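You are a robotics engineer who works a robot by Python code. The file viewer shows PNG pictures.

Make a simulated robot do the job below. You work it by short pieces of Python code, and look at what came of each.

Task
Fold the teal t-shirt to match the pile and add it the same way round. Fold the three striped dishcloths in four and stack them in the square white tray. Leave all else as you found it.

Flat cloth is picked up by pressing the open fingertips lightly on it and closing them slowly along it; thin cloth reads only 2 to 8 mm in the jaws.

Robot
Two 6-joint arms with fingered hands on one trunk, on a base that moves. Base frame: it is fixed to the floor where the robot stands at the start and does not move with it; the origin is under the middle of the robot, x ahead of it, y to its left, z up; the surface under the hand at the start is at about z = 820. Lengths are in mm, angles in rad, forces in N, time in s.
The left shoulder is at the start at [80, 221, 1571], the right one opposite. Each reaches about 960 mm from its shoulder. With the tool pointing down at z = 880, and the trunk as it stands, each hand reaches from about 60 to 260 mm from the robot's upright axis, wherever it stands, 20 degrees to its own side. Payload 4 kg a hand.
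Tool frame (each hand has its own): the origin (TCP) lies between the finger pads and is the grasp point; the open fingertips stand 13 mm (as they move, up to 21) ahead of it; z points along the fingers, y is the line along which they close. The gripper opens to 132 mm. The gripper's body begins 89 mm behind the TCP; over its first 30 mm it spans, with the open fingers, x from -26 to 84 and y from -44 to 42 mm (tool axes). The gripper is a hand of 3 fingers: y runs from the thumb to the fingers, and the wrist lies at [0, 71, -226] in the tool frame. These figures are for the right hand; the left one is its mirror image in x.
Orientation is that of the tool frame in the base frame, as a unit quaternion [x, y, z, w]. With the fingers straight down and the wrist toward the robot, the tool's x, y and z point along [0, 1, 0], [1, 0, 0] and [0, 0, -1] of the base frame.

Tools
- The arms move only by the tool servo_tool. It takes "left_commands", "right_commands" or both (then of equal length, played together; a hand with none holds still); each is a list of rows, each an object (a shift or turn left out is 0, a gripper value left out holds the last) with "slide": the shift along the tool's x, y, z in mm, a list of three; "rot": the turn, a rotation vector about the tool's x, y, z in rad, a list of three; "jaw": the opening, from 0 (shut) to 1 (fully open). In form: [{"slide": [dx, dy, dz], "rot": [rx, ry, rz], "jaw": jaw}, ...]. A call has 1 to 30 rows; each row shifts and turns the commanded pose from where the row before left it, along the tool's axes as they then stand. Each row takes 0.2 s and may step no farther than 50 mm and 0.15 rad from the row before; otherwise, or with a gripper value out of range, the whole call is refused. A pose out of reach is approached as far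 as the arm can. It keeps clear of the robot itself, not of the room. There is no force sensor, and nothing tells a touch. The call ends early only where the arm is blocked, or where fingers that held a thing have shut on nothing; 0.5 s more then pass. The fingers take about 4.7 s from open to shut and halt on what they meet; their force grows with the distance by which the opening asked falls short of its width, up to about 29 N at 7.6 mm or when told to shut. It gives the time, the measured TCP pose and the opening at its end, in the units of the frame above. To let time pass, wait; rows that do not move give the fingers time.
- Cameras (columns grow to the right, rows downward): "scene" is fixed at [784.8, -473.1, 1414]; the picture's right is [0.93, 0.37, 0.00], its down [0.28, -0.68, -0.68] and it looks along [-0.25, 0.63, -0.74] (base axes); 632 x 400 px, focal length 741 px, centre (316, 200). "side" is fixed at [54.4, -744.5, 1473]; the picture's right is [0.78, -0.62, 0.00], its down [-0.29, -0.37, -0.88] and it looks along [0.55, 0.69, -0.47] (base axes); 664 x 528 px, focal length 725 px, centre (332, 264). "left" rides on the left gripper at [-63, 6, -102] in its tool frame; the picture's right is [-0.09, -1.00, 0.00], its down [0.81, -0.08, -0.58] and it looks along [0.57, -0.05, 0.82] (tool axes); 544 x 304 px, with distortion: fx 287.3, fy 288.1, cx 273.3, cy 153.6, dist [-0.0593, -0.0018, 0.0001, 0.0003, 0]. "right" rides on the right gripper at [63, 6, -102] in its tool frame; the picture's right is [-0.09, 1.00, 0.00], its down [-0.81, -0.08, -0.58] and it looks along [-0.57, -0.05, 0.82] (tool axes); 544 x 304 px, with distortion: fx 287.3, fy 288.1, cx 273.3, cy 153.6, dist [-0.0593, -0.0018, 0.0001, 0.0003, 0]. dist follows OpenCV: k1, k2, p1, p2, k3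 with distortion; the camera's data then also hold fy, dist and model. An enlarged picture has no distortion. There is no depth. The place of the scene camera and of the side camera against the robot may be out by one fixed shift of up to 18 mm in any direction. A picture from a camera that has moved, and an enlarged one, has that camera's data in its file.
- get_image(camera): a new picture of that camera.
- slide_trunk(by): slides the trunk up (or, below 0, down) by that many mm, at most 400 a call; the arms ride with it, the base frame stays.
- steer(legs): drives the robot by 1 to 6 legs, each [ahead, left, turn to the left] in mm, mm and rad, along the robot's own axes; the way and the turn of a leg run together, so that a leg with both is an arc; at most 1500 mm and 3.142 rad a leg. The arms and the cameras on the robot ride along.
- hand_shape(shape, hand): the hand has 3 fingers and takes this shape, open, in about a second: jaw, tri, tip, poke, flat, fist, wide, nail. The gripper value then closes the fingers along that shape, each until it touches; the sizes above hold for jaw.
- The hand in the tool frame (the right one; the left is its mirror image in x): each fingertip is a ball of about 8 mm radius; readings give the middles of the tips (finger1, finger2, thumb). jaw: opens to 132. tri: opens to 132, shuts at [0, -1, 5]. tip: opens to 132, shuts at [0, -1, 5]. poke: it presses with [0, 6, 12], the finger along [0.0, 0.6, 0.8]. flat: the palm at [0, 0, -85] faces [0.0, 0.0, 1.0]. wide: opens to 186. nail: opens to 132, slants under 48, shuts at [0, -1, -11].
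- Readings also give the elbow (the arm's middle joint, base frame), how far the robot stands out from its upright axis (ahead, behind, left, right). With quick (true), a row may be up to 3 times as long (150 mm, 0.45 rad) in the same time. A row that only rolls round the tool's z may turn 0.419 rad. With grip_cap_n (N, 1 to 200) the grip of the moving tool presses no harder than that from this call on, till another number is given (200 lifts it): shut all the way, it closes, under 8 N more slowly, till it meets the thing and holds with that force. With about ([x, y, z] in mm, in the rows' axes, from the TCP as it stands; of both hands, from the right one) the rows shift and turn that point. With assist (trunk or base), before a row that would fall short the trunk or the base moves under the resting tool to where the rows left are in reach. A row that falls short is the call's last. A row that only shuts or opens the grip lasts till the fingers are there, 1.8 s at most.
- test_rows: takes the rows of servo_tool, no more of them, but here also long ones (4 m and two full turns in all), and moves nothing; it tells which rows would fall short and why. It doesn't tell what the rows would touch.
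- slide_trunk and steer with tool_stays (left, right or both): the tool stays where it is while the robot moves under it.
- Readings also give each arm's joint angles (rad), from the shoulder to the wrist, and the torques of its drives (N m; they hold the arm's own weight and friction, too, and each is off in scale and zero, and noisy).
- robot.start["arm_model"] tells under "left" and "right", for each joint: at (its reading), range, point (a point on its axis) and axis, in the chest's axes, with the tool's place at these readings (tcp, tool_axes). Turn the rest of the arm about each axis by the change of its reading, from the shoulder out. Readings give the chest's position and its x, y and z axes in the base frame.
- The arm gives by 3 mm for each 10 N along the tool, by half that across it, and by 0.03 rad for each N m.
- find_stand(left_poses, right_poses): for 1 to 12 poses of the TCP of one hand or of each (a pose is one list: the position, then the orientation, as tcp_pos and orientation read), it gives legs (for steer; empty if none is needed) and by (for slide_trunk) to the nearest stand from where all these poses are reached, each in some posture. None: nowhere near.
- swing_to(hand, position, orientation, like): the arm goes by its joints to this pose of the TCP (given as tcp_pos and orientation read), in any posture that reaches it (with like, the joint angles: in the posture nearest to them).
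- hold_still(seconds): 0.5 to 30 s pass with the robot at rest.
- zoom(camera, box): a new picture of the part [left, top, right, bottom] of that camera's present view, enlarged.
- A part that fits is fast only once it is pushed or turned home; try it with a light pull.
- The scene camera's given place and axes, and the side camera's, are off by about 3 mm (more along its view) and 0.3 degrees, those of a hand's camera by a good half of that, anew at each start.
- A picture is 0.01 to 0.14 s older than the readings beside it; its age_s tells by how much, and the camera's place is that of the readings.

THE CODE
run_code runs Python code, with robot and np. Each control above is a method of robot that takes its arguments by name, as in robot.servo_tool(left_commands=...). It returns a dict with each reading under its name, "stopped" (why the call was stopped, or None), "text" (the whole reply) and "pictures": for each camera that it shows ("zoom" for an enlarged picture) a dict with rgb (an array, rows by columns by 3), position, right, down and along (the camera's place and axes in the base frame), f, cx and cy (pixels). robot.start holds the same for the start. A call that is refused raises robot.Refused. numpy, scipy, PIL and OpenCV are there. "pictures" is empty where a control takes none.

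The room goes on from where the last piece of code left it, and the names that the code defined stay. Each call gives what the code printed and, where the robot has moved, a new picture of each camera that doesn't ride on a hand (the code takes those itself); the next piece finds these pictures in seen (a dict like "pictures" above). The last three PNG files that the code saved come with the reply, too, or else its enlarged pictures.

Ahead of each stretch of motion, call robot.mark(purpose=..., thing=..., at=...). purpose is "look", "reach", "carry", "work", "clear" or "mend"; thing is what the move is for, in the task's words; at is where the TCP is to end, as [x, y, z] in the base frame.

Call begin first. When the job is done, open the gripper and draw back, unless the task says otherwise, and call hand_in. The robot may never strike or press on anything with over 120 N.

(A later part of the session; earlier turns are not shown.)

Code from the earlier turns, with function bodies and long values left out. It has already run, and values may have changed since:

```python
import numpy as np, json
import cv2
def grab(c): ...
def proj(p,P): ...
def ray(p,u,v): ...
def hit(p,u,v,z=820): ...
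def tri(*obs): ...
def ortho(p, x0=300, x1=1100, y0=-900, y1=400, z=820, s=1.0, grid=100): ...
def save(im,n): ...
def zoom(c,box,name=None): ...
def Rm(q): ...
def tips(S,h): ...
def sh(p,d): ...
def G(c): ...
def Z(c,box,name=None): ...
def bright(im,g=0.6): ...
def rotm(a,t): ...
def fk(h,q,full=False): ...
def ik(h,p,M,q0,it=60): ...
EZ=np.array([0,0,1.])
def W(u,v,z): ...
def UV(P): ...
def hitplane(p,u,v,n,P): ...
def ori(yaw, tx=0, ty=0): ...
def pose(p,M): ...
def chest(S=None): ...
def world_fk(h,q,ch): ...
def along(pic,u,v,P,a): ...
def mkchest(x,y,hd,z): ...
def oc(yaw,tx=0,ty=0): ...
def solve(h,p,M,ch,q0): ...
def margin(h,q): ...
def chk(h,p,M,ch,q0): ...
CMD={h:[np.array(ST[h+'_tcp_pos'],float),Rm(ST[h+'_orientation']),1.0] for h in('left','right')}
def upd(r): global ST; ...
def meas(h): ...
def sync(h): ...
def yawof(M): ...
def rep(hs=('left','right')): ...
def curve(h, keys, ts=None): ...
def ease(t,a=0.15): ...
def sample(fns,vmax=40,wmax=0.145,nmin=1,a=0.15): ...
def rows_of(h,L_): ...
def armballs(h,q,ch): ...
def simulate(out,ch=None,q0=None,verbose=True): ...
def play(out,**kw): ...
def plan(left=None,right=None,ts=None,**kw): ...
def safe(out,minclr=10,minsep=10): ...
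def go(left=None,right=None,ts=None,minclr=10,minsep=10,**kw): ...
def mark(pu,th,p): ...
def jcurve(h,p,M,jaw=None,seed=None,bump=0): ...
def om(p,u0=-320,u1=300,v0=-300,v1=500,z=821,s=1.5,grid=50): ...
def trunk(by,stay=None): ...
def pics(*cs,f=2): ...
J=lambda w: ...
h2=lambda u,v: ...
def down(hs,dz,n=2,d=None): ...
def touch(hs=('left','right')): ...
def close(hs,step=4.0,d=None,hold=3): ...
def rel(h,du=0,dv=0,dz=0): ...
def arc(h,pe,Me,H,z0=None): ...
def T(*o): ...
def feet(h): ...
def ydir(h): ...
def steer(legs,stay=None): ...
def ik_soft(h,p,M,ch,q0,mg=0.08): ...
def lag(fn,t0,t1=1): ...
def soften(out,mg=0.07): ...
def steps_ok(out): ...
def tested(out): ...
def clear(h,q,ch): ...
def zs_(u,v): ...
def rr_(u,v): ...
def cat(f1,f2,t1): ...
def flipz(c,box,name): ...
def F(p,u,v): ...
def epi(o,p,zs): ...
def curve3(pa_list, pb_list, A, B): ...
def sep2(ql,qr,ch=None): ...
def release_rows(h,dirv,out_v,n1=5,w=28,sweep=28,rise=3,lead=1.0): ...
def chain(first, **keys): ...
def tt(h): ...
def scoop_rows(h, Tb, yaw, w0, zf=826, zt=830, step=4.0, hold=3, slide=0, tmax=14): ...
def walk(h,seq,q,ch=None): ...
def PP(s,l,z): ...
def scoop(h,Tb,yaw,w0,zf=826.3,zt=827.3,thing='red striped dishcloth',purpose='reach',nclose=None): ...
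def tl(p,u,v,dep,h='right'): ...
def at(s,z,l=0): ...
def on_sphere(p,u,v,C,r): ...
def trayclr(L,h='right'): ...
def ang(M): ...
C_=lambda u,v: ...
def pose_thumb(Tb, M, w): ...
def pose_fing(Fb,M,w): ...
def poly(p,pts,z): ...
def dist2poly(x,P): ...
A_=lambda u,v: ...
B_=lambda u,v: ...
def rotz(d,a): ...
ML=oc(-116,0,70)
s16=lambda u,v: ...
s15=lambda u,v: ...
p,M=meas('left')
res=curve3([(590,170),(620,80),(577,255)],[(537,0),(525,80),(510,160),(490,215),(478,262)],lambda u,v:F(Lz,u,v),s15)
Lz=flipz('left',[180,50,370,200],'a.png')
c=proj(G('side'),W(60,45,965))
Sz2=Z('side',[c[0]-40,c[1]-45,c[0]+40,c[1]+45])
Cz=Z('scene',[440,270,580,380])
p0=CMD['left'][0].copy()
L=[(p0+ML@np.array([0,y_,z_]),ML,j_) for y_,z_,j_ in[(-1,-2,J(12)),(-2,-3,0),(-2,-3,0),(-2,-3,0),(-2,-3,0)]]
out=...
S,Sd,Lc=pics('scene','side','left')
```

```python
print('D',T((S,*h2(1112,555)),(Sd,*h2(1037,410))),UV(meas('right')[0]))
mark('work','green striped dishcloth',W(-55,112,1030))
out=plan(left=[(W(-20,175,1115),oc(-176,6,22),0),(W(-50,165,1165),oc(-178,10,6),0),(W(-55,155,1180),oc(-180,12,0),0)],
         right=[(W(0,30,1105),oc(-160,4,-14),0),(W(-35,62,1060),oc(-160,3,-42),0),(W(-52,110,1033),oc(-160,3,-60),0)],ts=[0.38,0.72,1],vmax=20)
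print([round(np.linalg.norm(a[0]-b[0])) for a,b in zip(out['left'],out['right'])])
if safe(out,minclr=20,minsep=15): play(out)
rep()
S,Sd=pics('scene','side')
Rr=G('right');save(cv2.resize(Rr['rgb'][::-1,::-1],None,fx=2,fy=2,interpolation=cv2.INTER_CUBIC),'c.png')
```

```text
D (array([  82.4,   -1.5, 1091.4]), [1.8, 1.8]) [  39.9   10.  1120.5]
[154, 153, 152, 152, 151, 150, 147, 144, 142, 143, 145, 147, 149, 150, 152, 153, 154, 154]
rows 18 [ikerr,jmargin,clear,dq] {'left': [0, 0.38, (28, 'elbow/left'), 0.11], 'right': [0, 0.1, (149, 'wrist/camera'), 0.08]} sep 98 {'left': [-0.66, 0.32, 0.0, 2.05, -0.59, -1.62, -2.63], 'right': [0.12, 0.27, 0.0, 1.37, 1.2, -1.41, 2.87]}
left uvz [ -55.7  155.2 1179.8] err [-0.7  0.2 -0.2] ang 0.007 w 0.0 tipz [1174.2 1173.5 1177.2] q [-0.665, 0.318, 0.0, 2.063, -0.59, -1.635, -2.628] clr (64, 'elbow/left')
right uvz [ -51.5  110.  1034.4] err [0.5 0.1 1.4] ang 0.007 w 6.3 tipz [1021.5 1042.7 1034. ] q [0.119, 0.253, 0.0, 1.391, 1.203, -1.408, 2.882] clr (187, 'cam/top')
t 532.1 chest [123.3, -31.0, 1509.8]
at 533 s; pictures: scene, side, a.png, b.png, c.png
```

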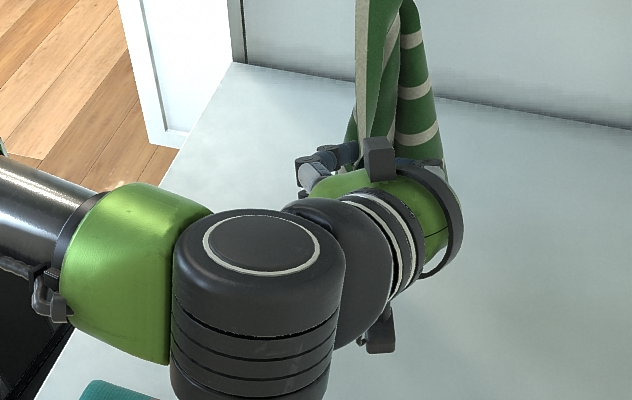

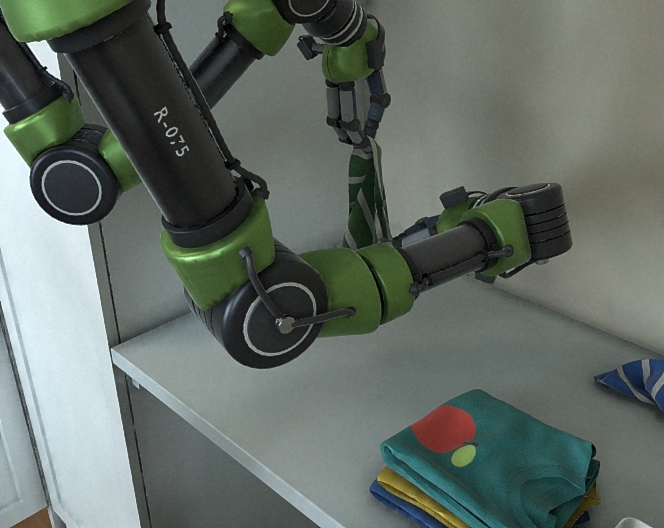

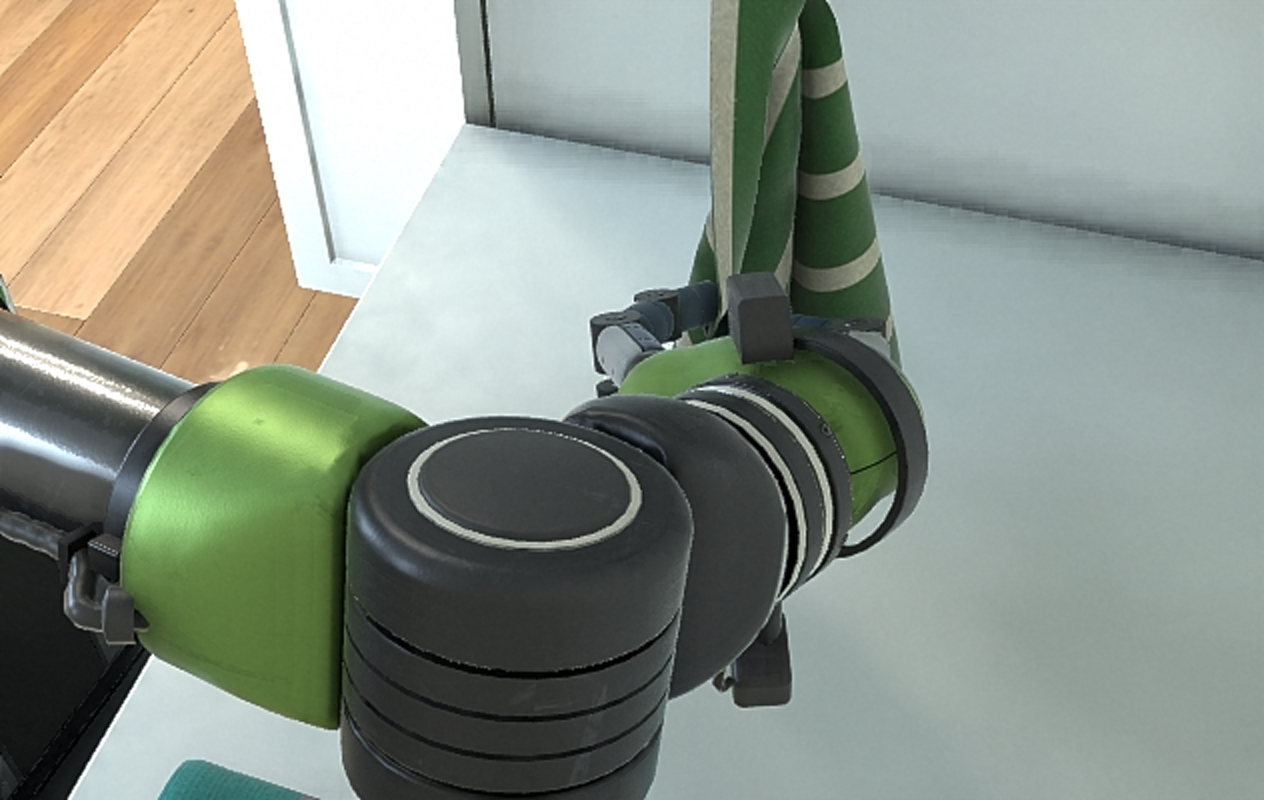

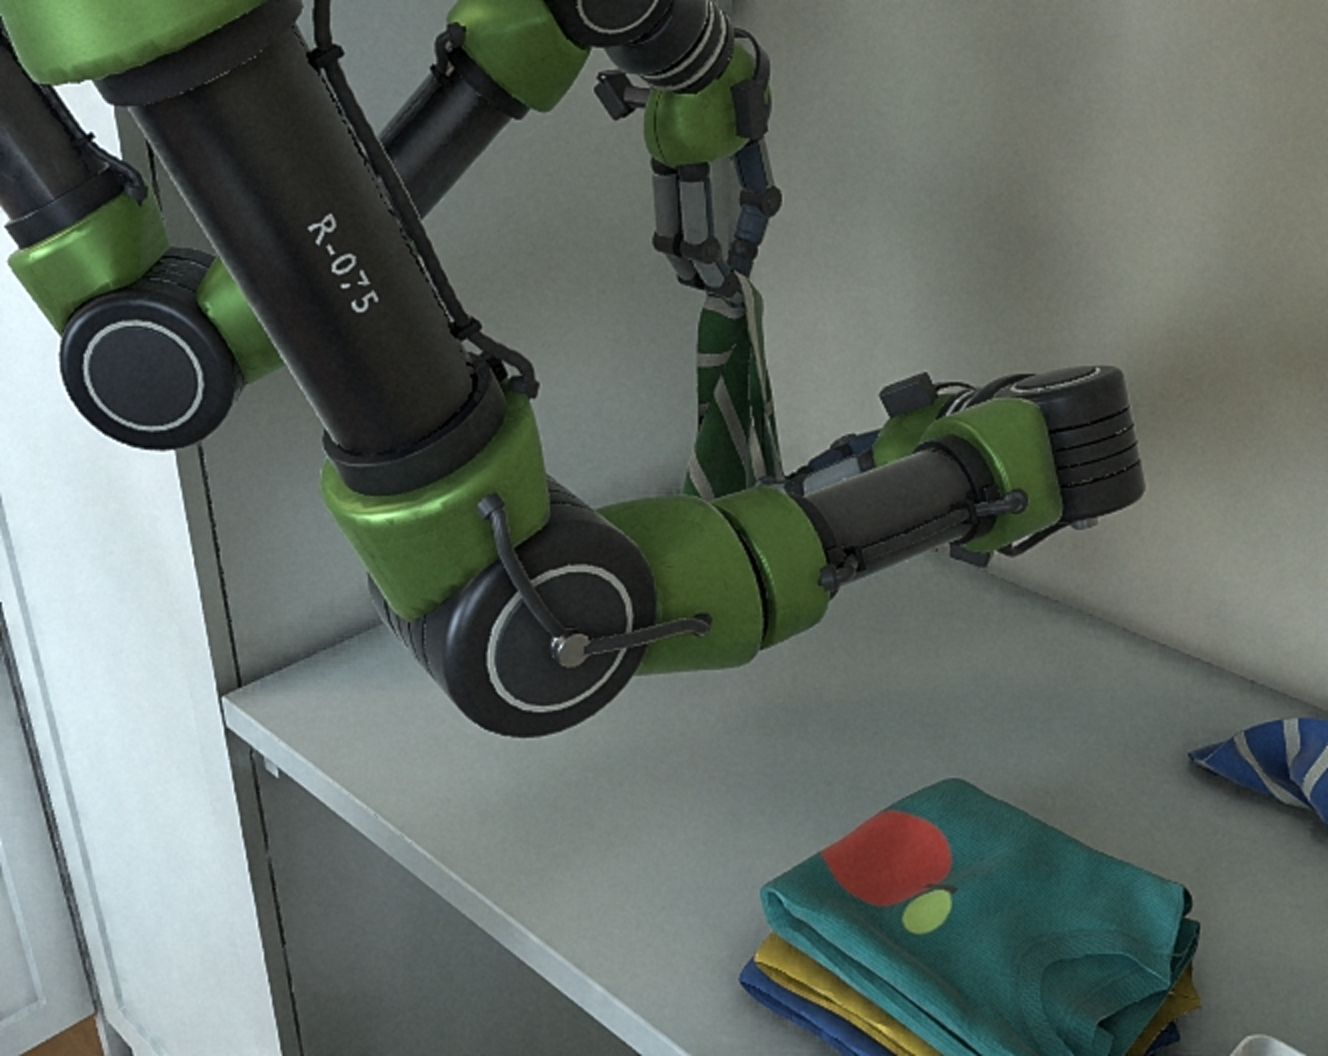

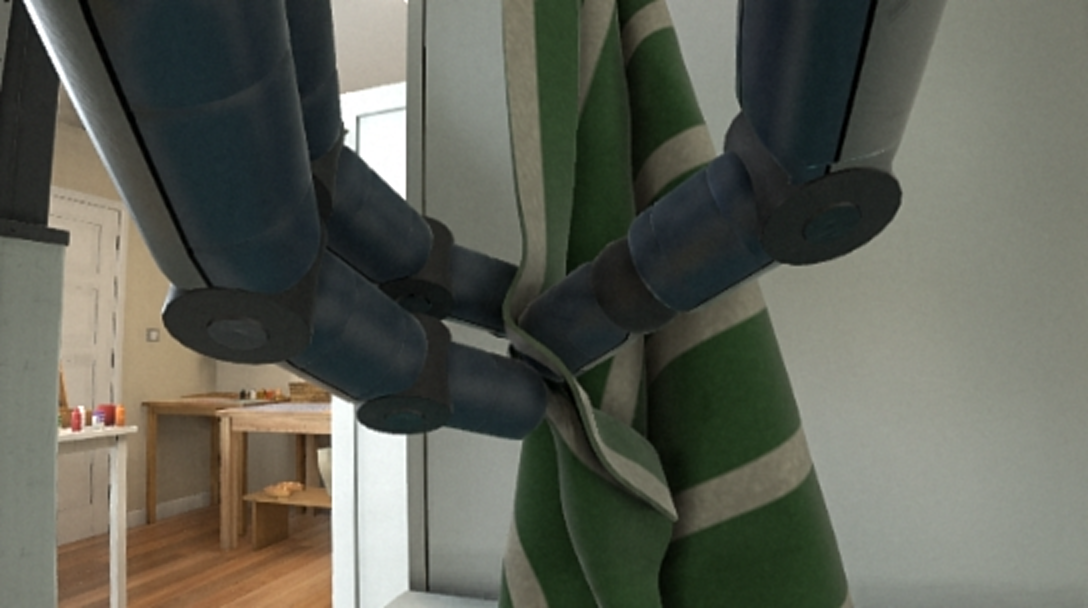

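```python
p0,M0,_=CMD['right']
play({'right':[(p0,M0,J(w_)) for w_ in(13,15,16,16)]})
upd(robot.hold_still(seconds=0.6))
rep(('right',));print(tt('right'))
Rr=G('right');save(cv2.resize(Rr['rgb'][::-1,::-1],None,fx=2,fy=2,interpolation=cv2.INTER_CUBIC),'a.png')
Lc=G('left');save(cv2.resize(Lc['rgb'],None,fx=2,fy=2,interpolation=cv2.INTER_CUBIC),'b.png')
```

```text
right uvz [ -51.9  109.4 1033.4] err [ 0.1 -0.5  0.4] ang 0.005 w 16.1 tipz [1019.2 1040.1 1032.3] q [0.119, 0.253, 0.0, 1.391, 1.199, -1.408, 2.882] clr (186, 'cam/top')
t 538.8 chest [123.3, -31.1, 1509.8]
[[12.3, 15.9, 5.4], [-11.6, 15.8, 5.0], [0.2, -16.5, 3.7]]
at 539 s; pictures: scene, side, a.png, b.png
```

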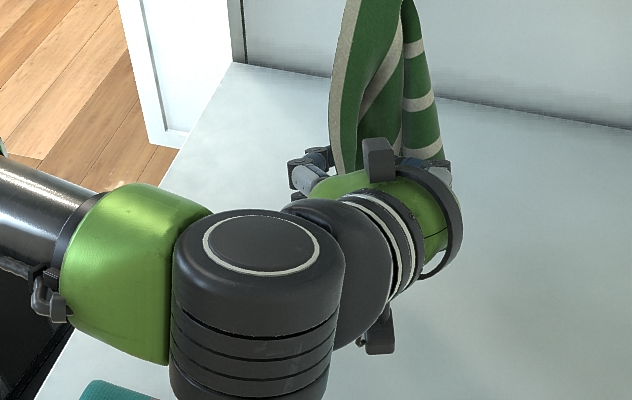

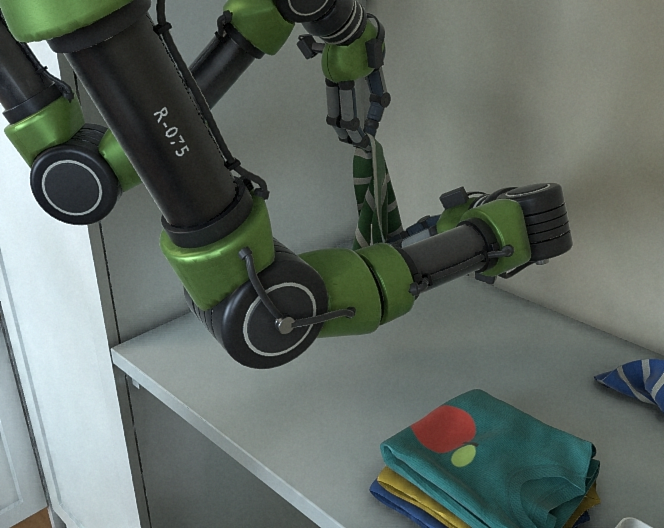

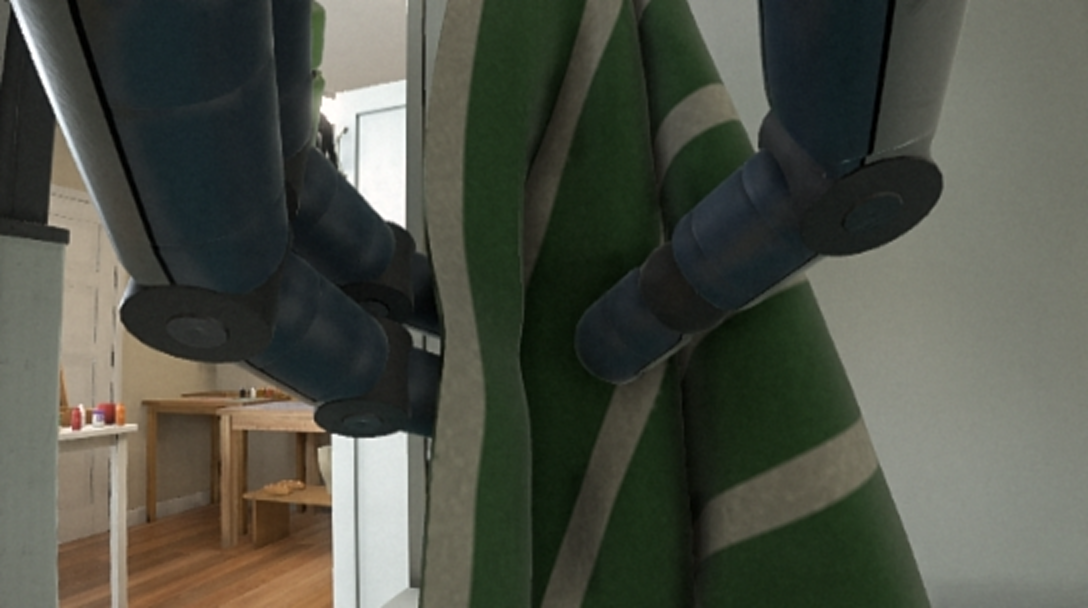

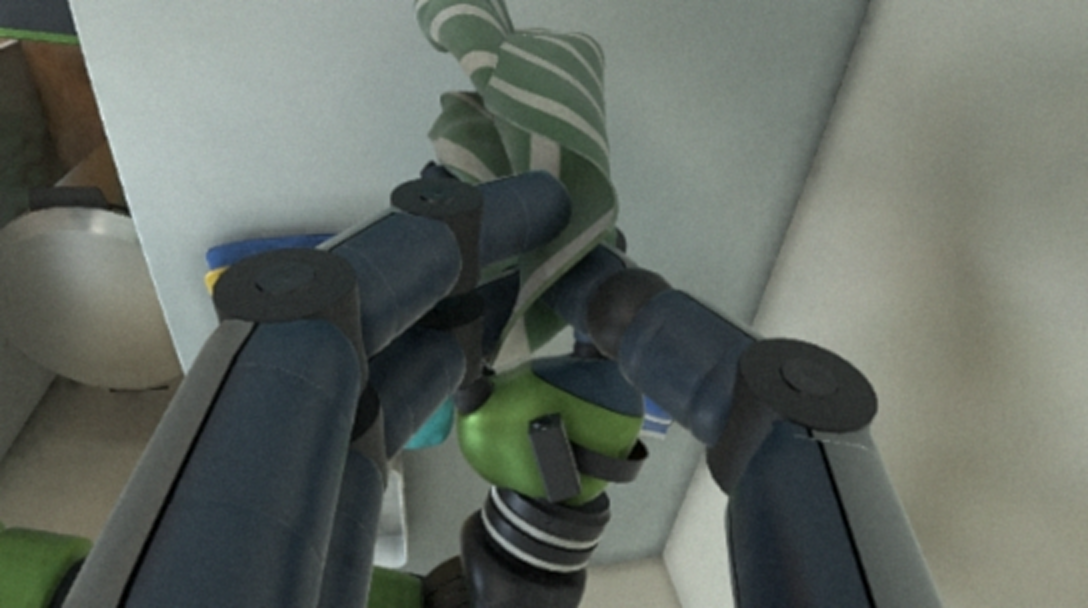

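```python
Cz=Z('scene',[270,0,450,190]);save(cv2.resize(Cz['rgb'],None,fx=1.5,fy=1.5,interpolation=cv2.INTER_CUBIC),'a.png')
Rz=flipz('right',[200,0,400,304],'b.png')
Lz=Z('left',[190,0,330,130]);save(cv2.resize(Lz['rgb'],None,fx=2,fy=2,interpolation=cv2.INTER_CUBIC),'c.png')
```

```text
at 542 s; pictures: a.png, b.png, c.png
```

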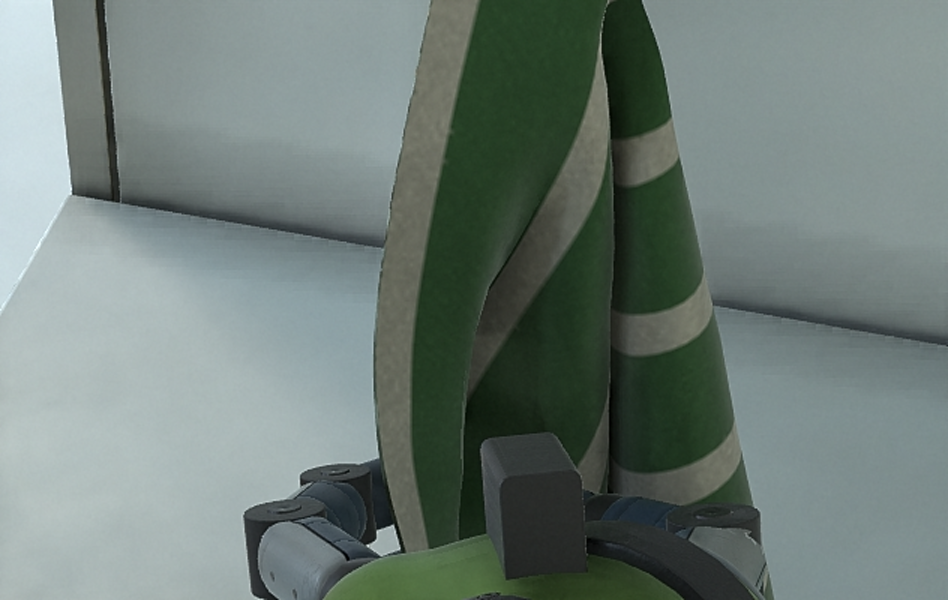

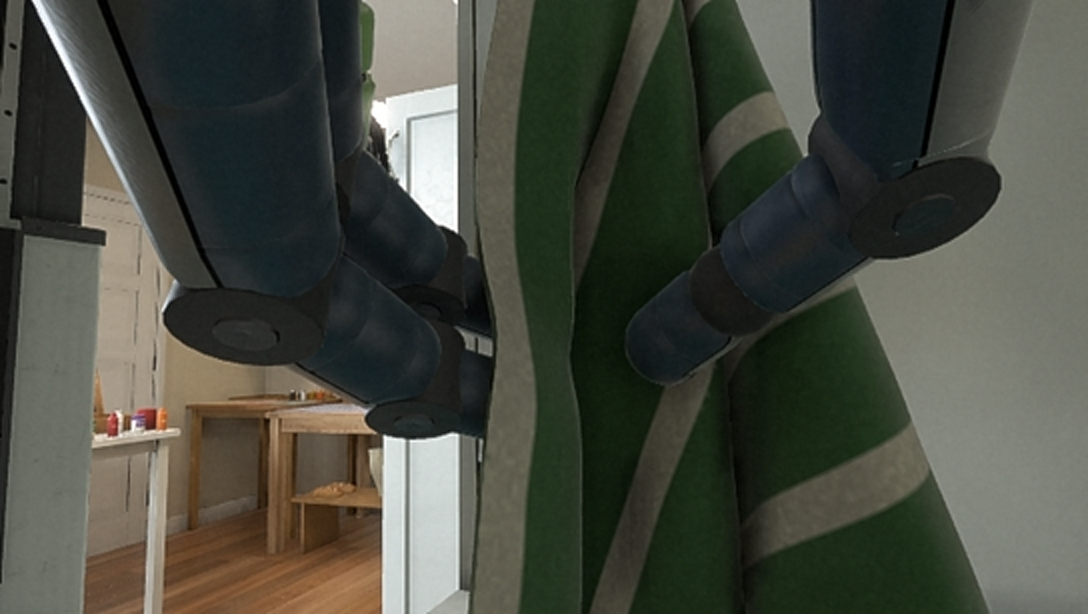

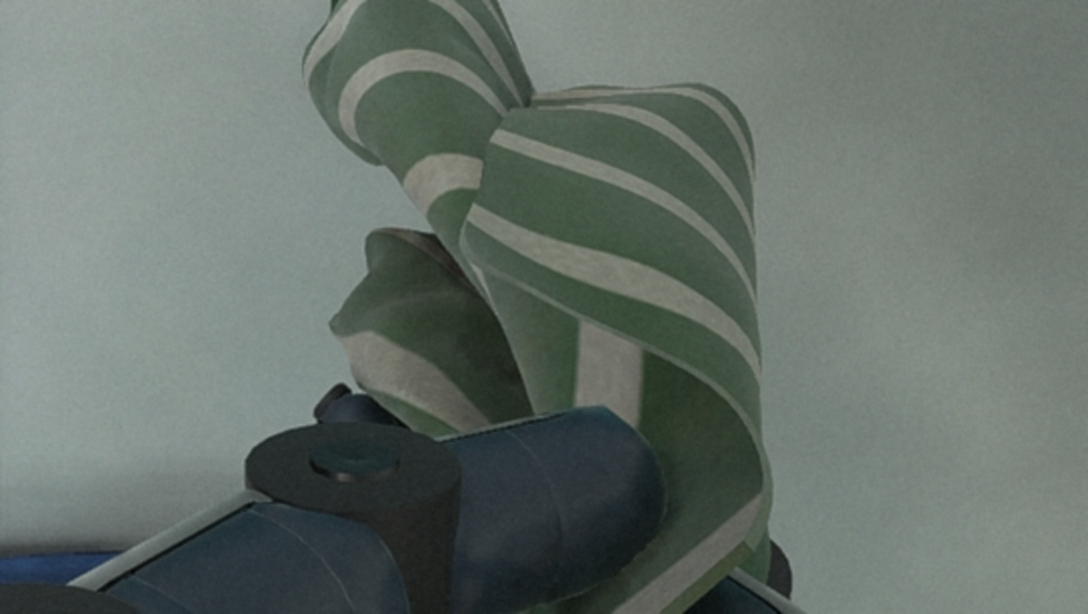

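```python
mark('work','green striped dishcloth',W(-53,104,988))
go(right=[(W(-53,105,990),oc(-160,3,-63),J(15))],vmax=10,nmin=5)
upd(robot.hold_still(seconds=0.5))
rep(('right',));print(tt('right'))
Rr=G('right');save(cv2.resize(Rr['rgb'][::-1,::-1],None,fx=2,fy=2,interpolation=cv2.INTER_CUBIC),'a.png')
c=proj(G('side'),W(-53,110,975));Sz=Z('side',[c[0]-60,c[1]-60,c[0]+60,c[1]+60]);save(cv2.resize(Sz['rgb'],None,fx=1.3,fy=1.3,interpolation=cv2.INTER_CUBIC),'b.png')
```

```text
rows 6 [ikerr,jmargin,clear,dq] {'right': [0, 0.14, (135, 'cam/top'), 0.04]} sep 117 {'right': [0.14, 0.3, 0.0, 1.16, 1.26, -1.38, 2.73]}
right uvz [-53.1 104.5 990.5] err [ 0.  -0.5  0.5] ang 0.009 w 16.1 tipz [976.2 997.6 989.6] q [0.138, 0.281, 0.0, 1.197, 1.265, -1.382, 2.74] clr (138, 'cam/top')
t 543.7 chest [123.3, -31.1, 1509.8]
[[12.3, 15.9, 5.4], [-11.6, 15.8, 5.0], [0.2, -16.5, 3.7]]
at 544 s; pictures: scene, side, a.png, b.png
```

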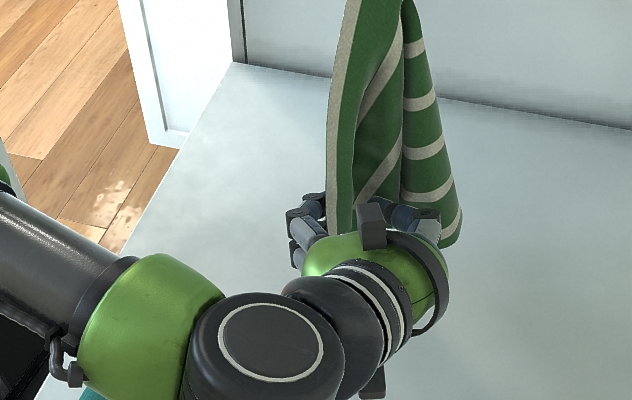

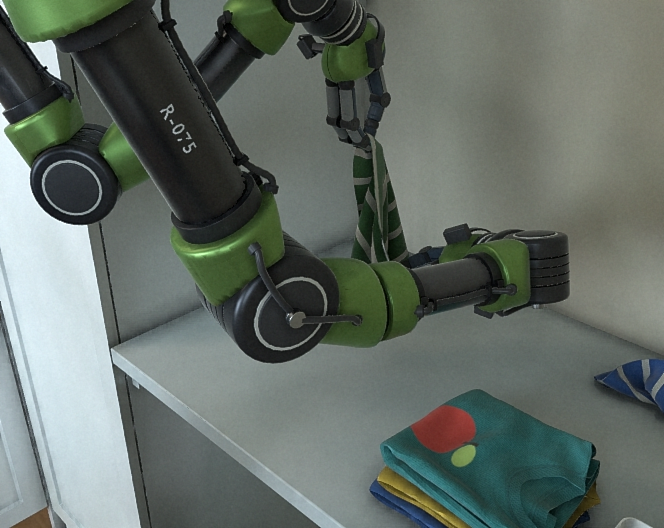

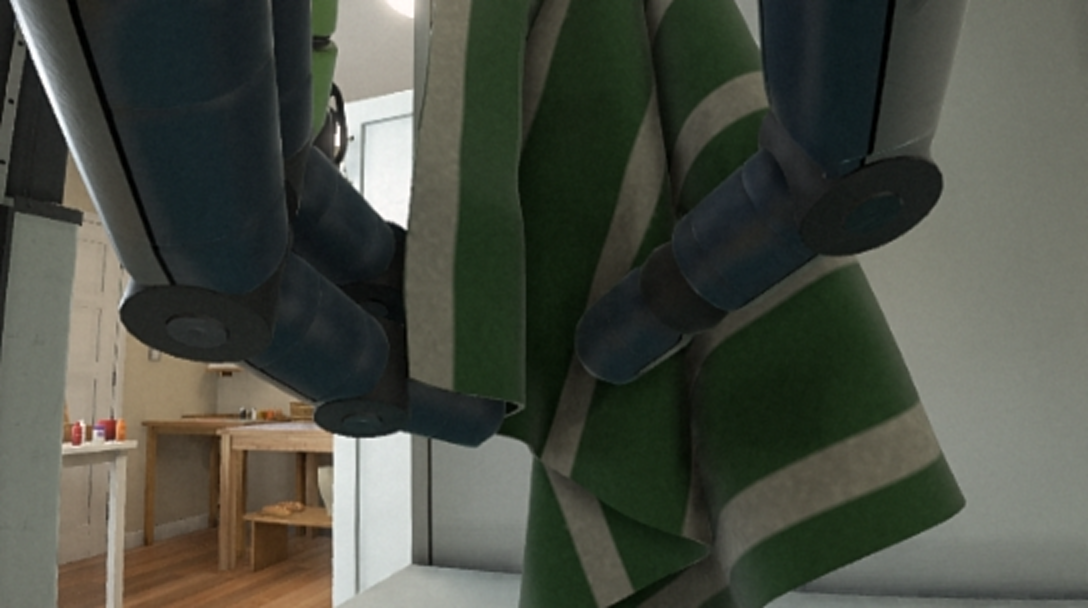

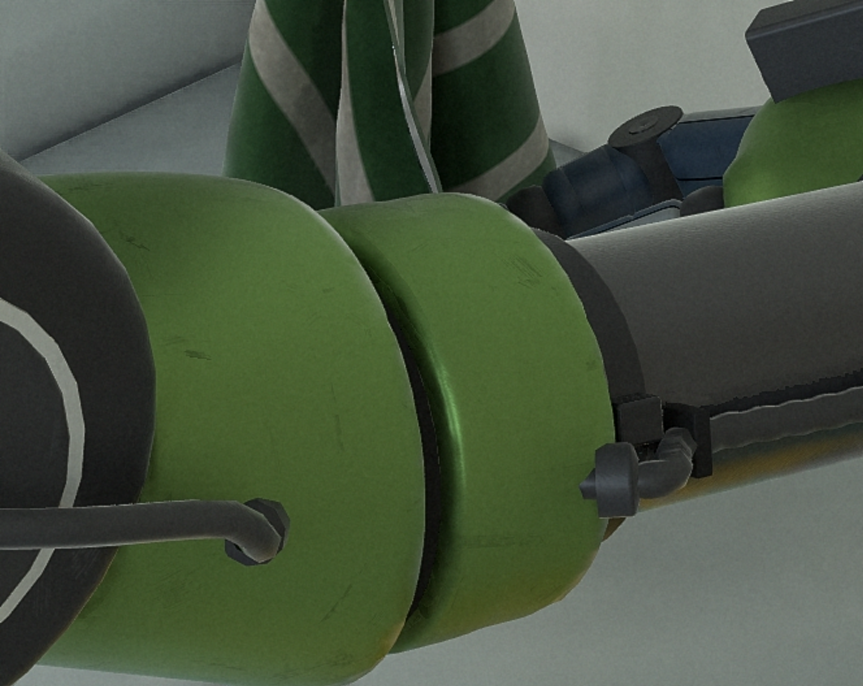

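```python
p0,M0,_=CMD['right'];yv=M0[:,1]
L=[(p0+EZ*dz+yv*y_,M0,j_) for dz,y_,j_ in[(5,0,J(15)),(11,0,J(15)),(15,0,J(15)),(15,1,J(13))]]
play({'right':L})
Rr=G('right');save(cv2.resize(Rr['rgb'][::-1,::-1],None,fx=2,fy=2,interpolation=cv2.INTER_CUBIC),'a.png')
p0=CMD['right'][0].copy()
play({'right':[(p0+yv*y_,M0,0) for y_ in(2,4,5,5)]})
rep(('right',));print(tt('right'))
Rr=G('right');save(cv2.resize(Rr['rgb'][::-1,::-1],None,fx=2,fy=2,interpolation=cv2.INTER_CUBIC),'b.png')
```

```text
right uvz [ -58.4  102.6 1005.5] err [ 0.2 -0.3  0.8] ang 0.009 w 0.0 tipz [ 992.  1013.8 1003.9] q [0.145, 0.258, 0.0, 1.274, 1.255, -1.405, 2.791] clr (153, 'cam/top')
t 548.9 chest [123.3, -31.1, 1509.8]
[[12.2, 3.7, 5.4], [-12.4, 2.5, 5.6], [0.1, -3.4, 3.8]]
at 549 s; pictures: scene, side, a.png, b.png
```

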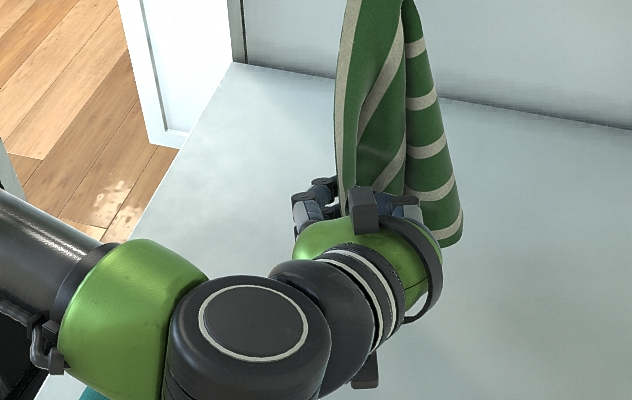

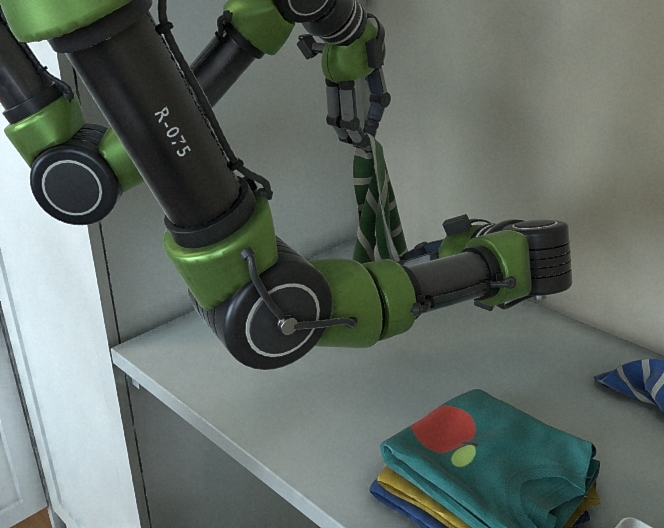

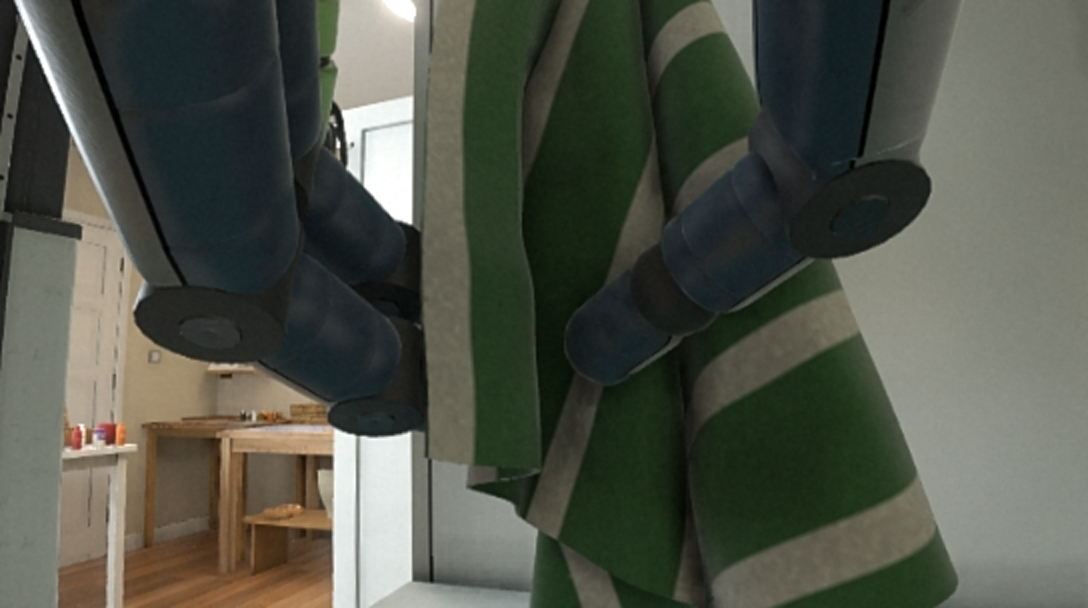

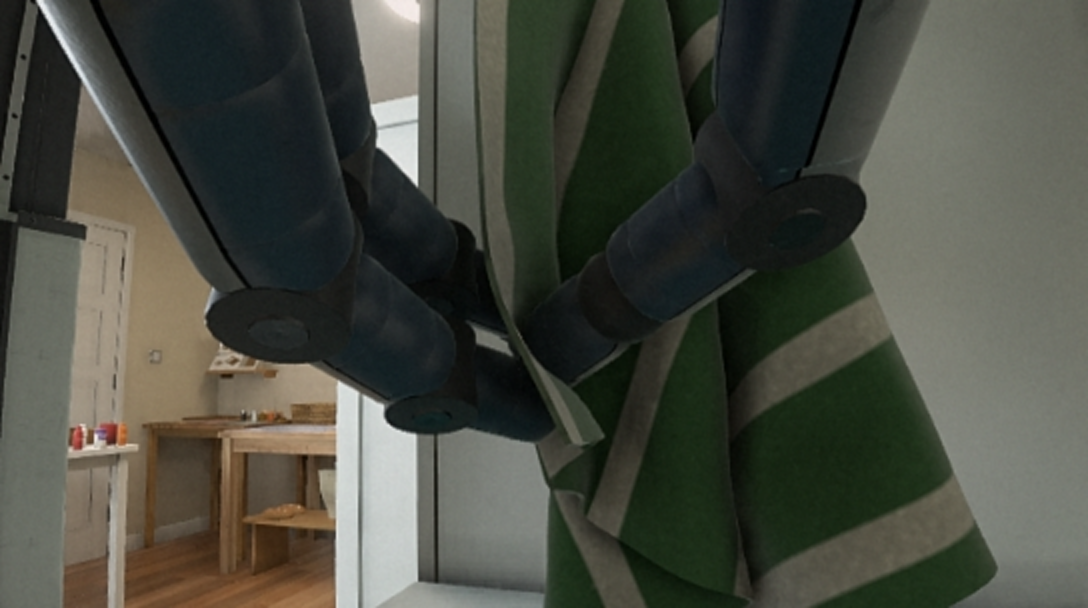

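```python
mark('work','green striped dishcloth',W(-195,68,1092))
out=plan(left=[(W(-110,205,1160),oc(-178,8,0),0),(W(-200,272,1096),oc(-176,0,0),0)],
         right=[(W(-110,72,1038),oc(-158,2,-36),0),(W(-195,69,1092),oc(-156,0,0),0)],ts=[0.45,1],vmax=20)
print([round(np.linalg.norm(a[0]-b[0])) for a,b in zip(out['left'],out['right'])])
if safe(out,minclr=15,minsep=15): play(out);upd(robot.hold_still(seconds=0.5))
rep()
S,Sd=pics('scene','side')
Rr=G('right');Lc=G('left');save(np.vstack([Rr['rgb'],Lc['rgb']]),'c.png')
```

```text
[183, 182, 181, 181, 181, 181, 181, 180, 180, 181, 182, 185, 190, 196, 201, 203]
rows 16 [ikerr,jmargin,clear,dq] {'left': [0, 0.16, (53, 'elbow/left'), 0.05], 'right': [0, 0.11, (119, 'cam/top'), 0.1]} sep 115 {'left': [-0.63, -0.15, 0.0, 2.41, -0.49, -1.72, -2.53], 'right': [-0.22, -0.17, 0.0, 2.42, 0.2, -1.57, 2.9]}
left uvz [-200.8  271.9 1096.9] err [-0.7 -0.2  0.9] ang 0.01 w 0.0 tipz [1091.9 1091.3 1093.4] q [-0.634, -0.154, 0.0, 2.417, -0.492, -1.717, -2.534] clr (87, 'fore/left')
right uvz [-194.8   69.9 1091.9] err [ 0.1  0.9 -0.1] ang 0.004 w 0.0 tipz [1085.9 1086.3 1087.8] q [-0.23, -0.176, 0.0, 2.423, 0.194, -1.573, 2.902] clr (294, 'elbow/top')
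t 553.4 chest [121.4, -30.2, 1509.8]
at 555 s; pictures: scene, side, a.png, b.png, c.png
```

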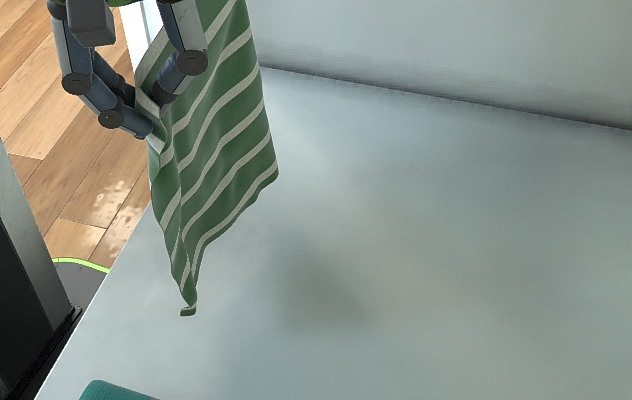

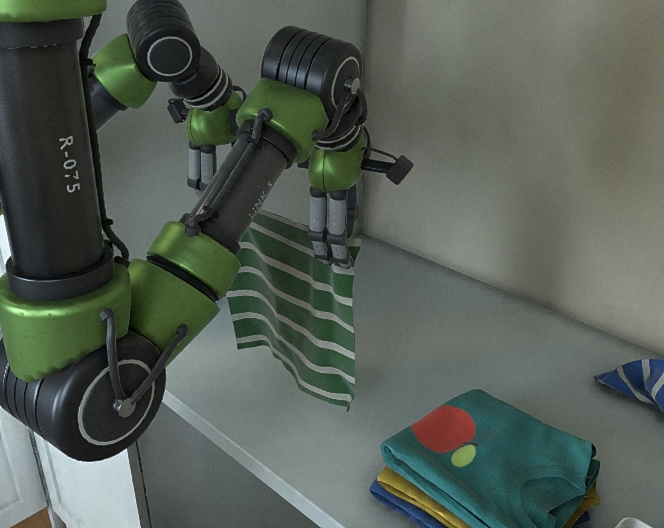

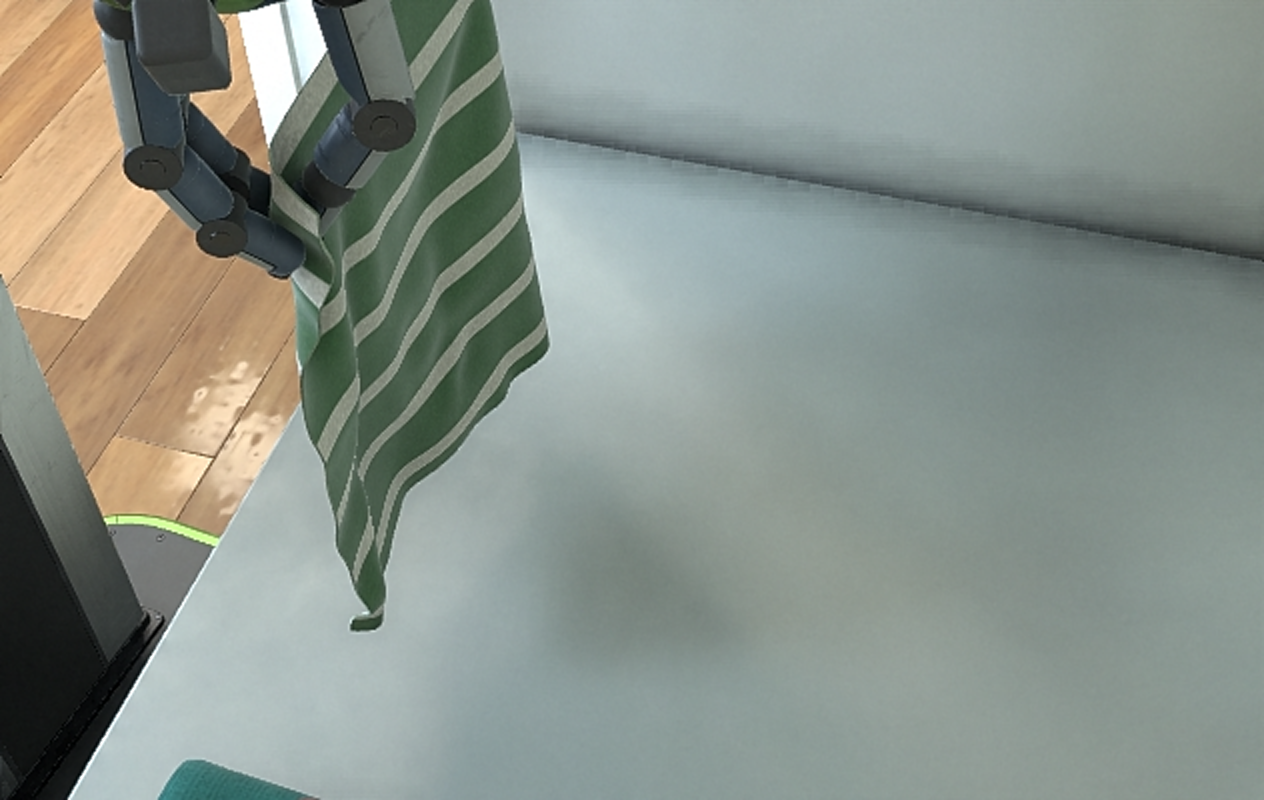

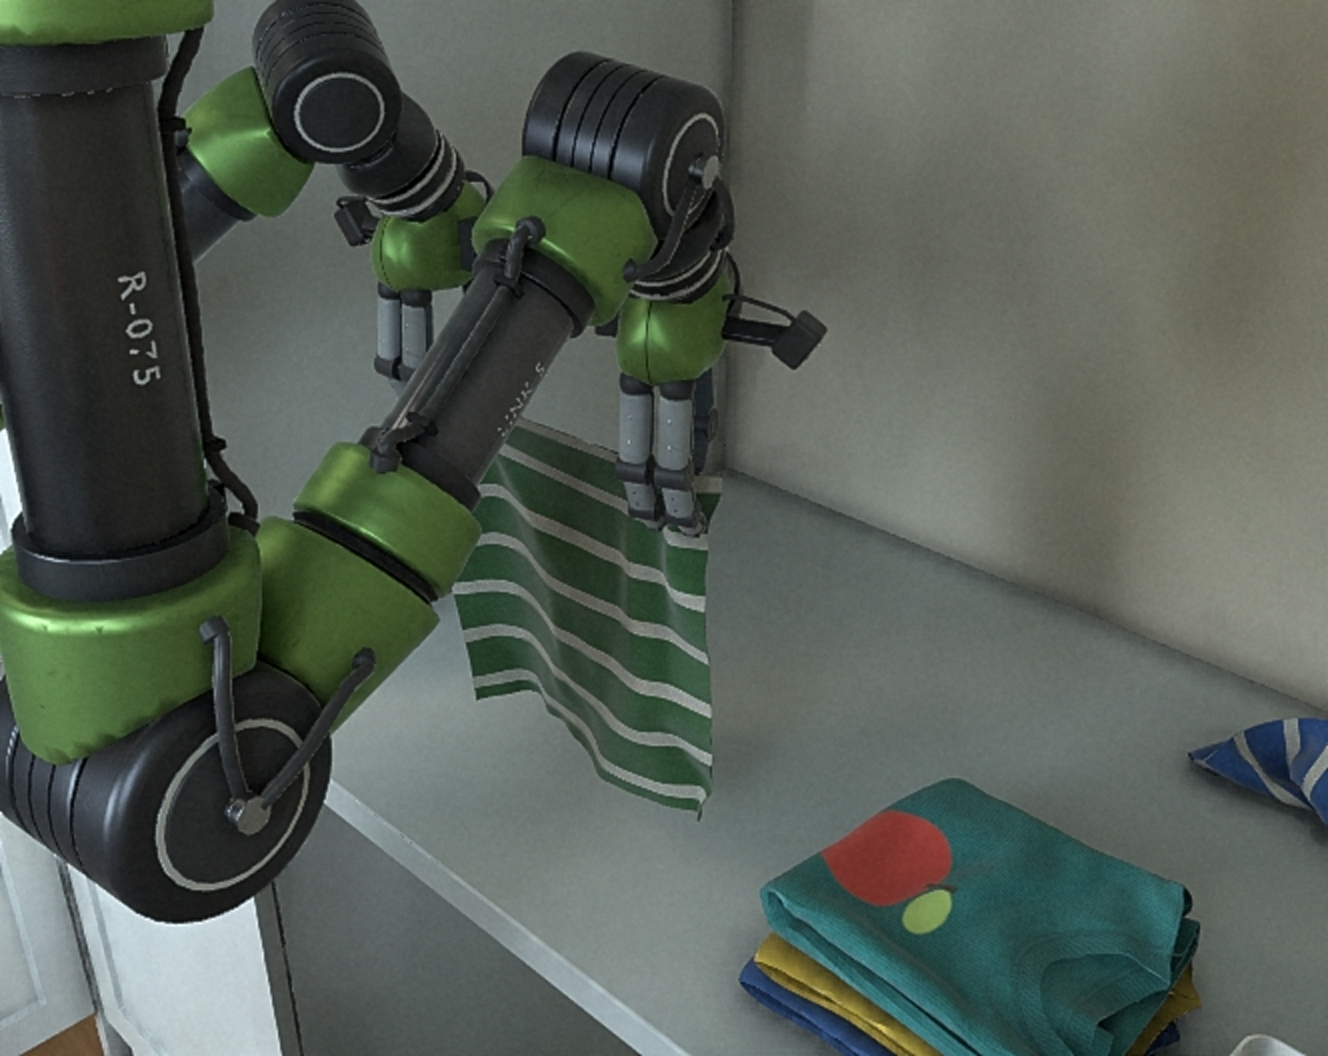

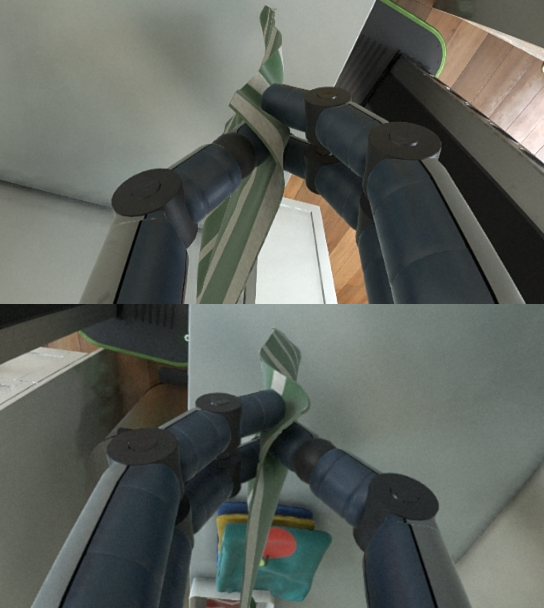

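```python
Cz=Z('scene',[130,100,330,340]);save(cv2.resize(Cz['rgb'],None,fx=2,fy=2,interpolation=cv2.INTER_CUBIC),'a.png')
Sz=Z('side',[220,200,380,420]);save(cv2.resize(Sz['rgb'],None,fx=2,fy=2,interpolation=cv2.INTER_CUBIC),'b.png')
print('A',T((S,*h2(351,628)),(Sd,*h2(699,820))))
print('B',T((S,*h2(549,348)),(Sd,*h2(477,699))),T((Lc,273,25),(Sd,*h2(477,699))))
print('D',T((S,*h2(322,308)),(Sd,*h2(722,478))),UV(meas('right')[0]))
```

```text
A (array([-195.7,   48. ,  875.3]), [0.7, 0.7])
B (array([-180.1,  287.2,  835.7]), [11.7, 11.7]) (array([-200.3,  271. ,  864.7]), [0.3, 0.3])
D (array([-170.5,   44.7, 1099.4]), [15.7, 15.7]) [-194.8   69.9 1091.9]
at 557 s; pictures: a.png, b.png
```

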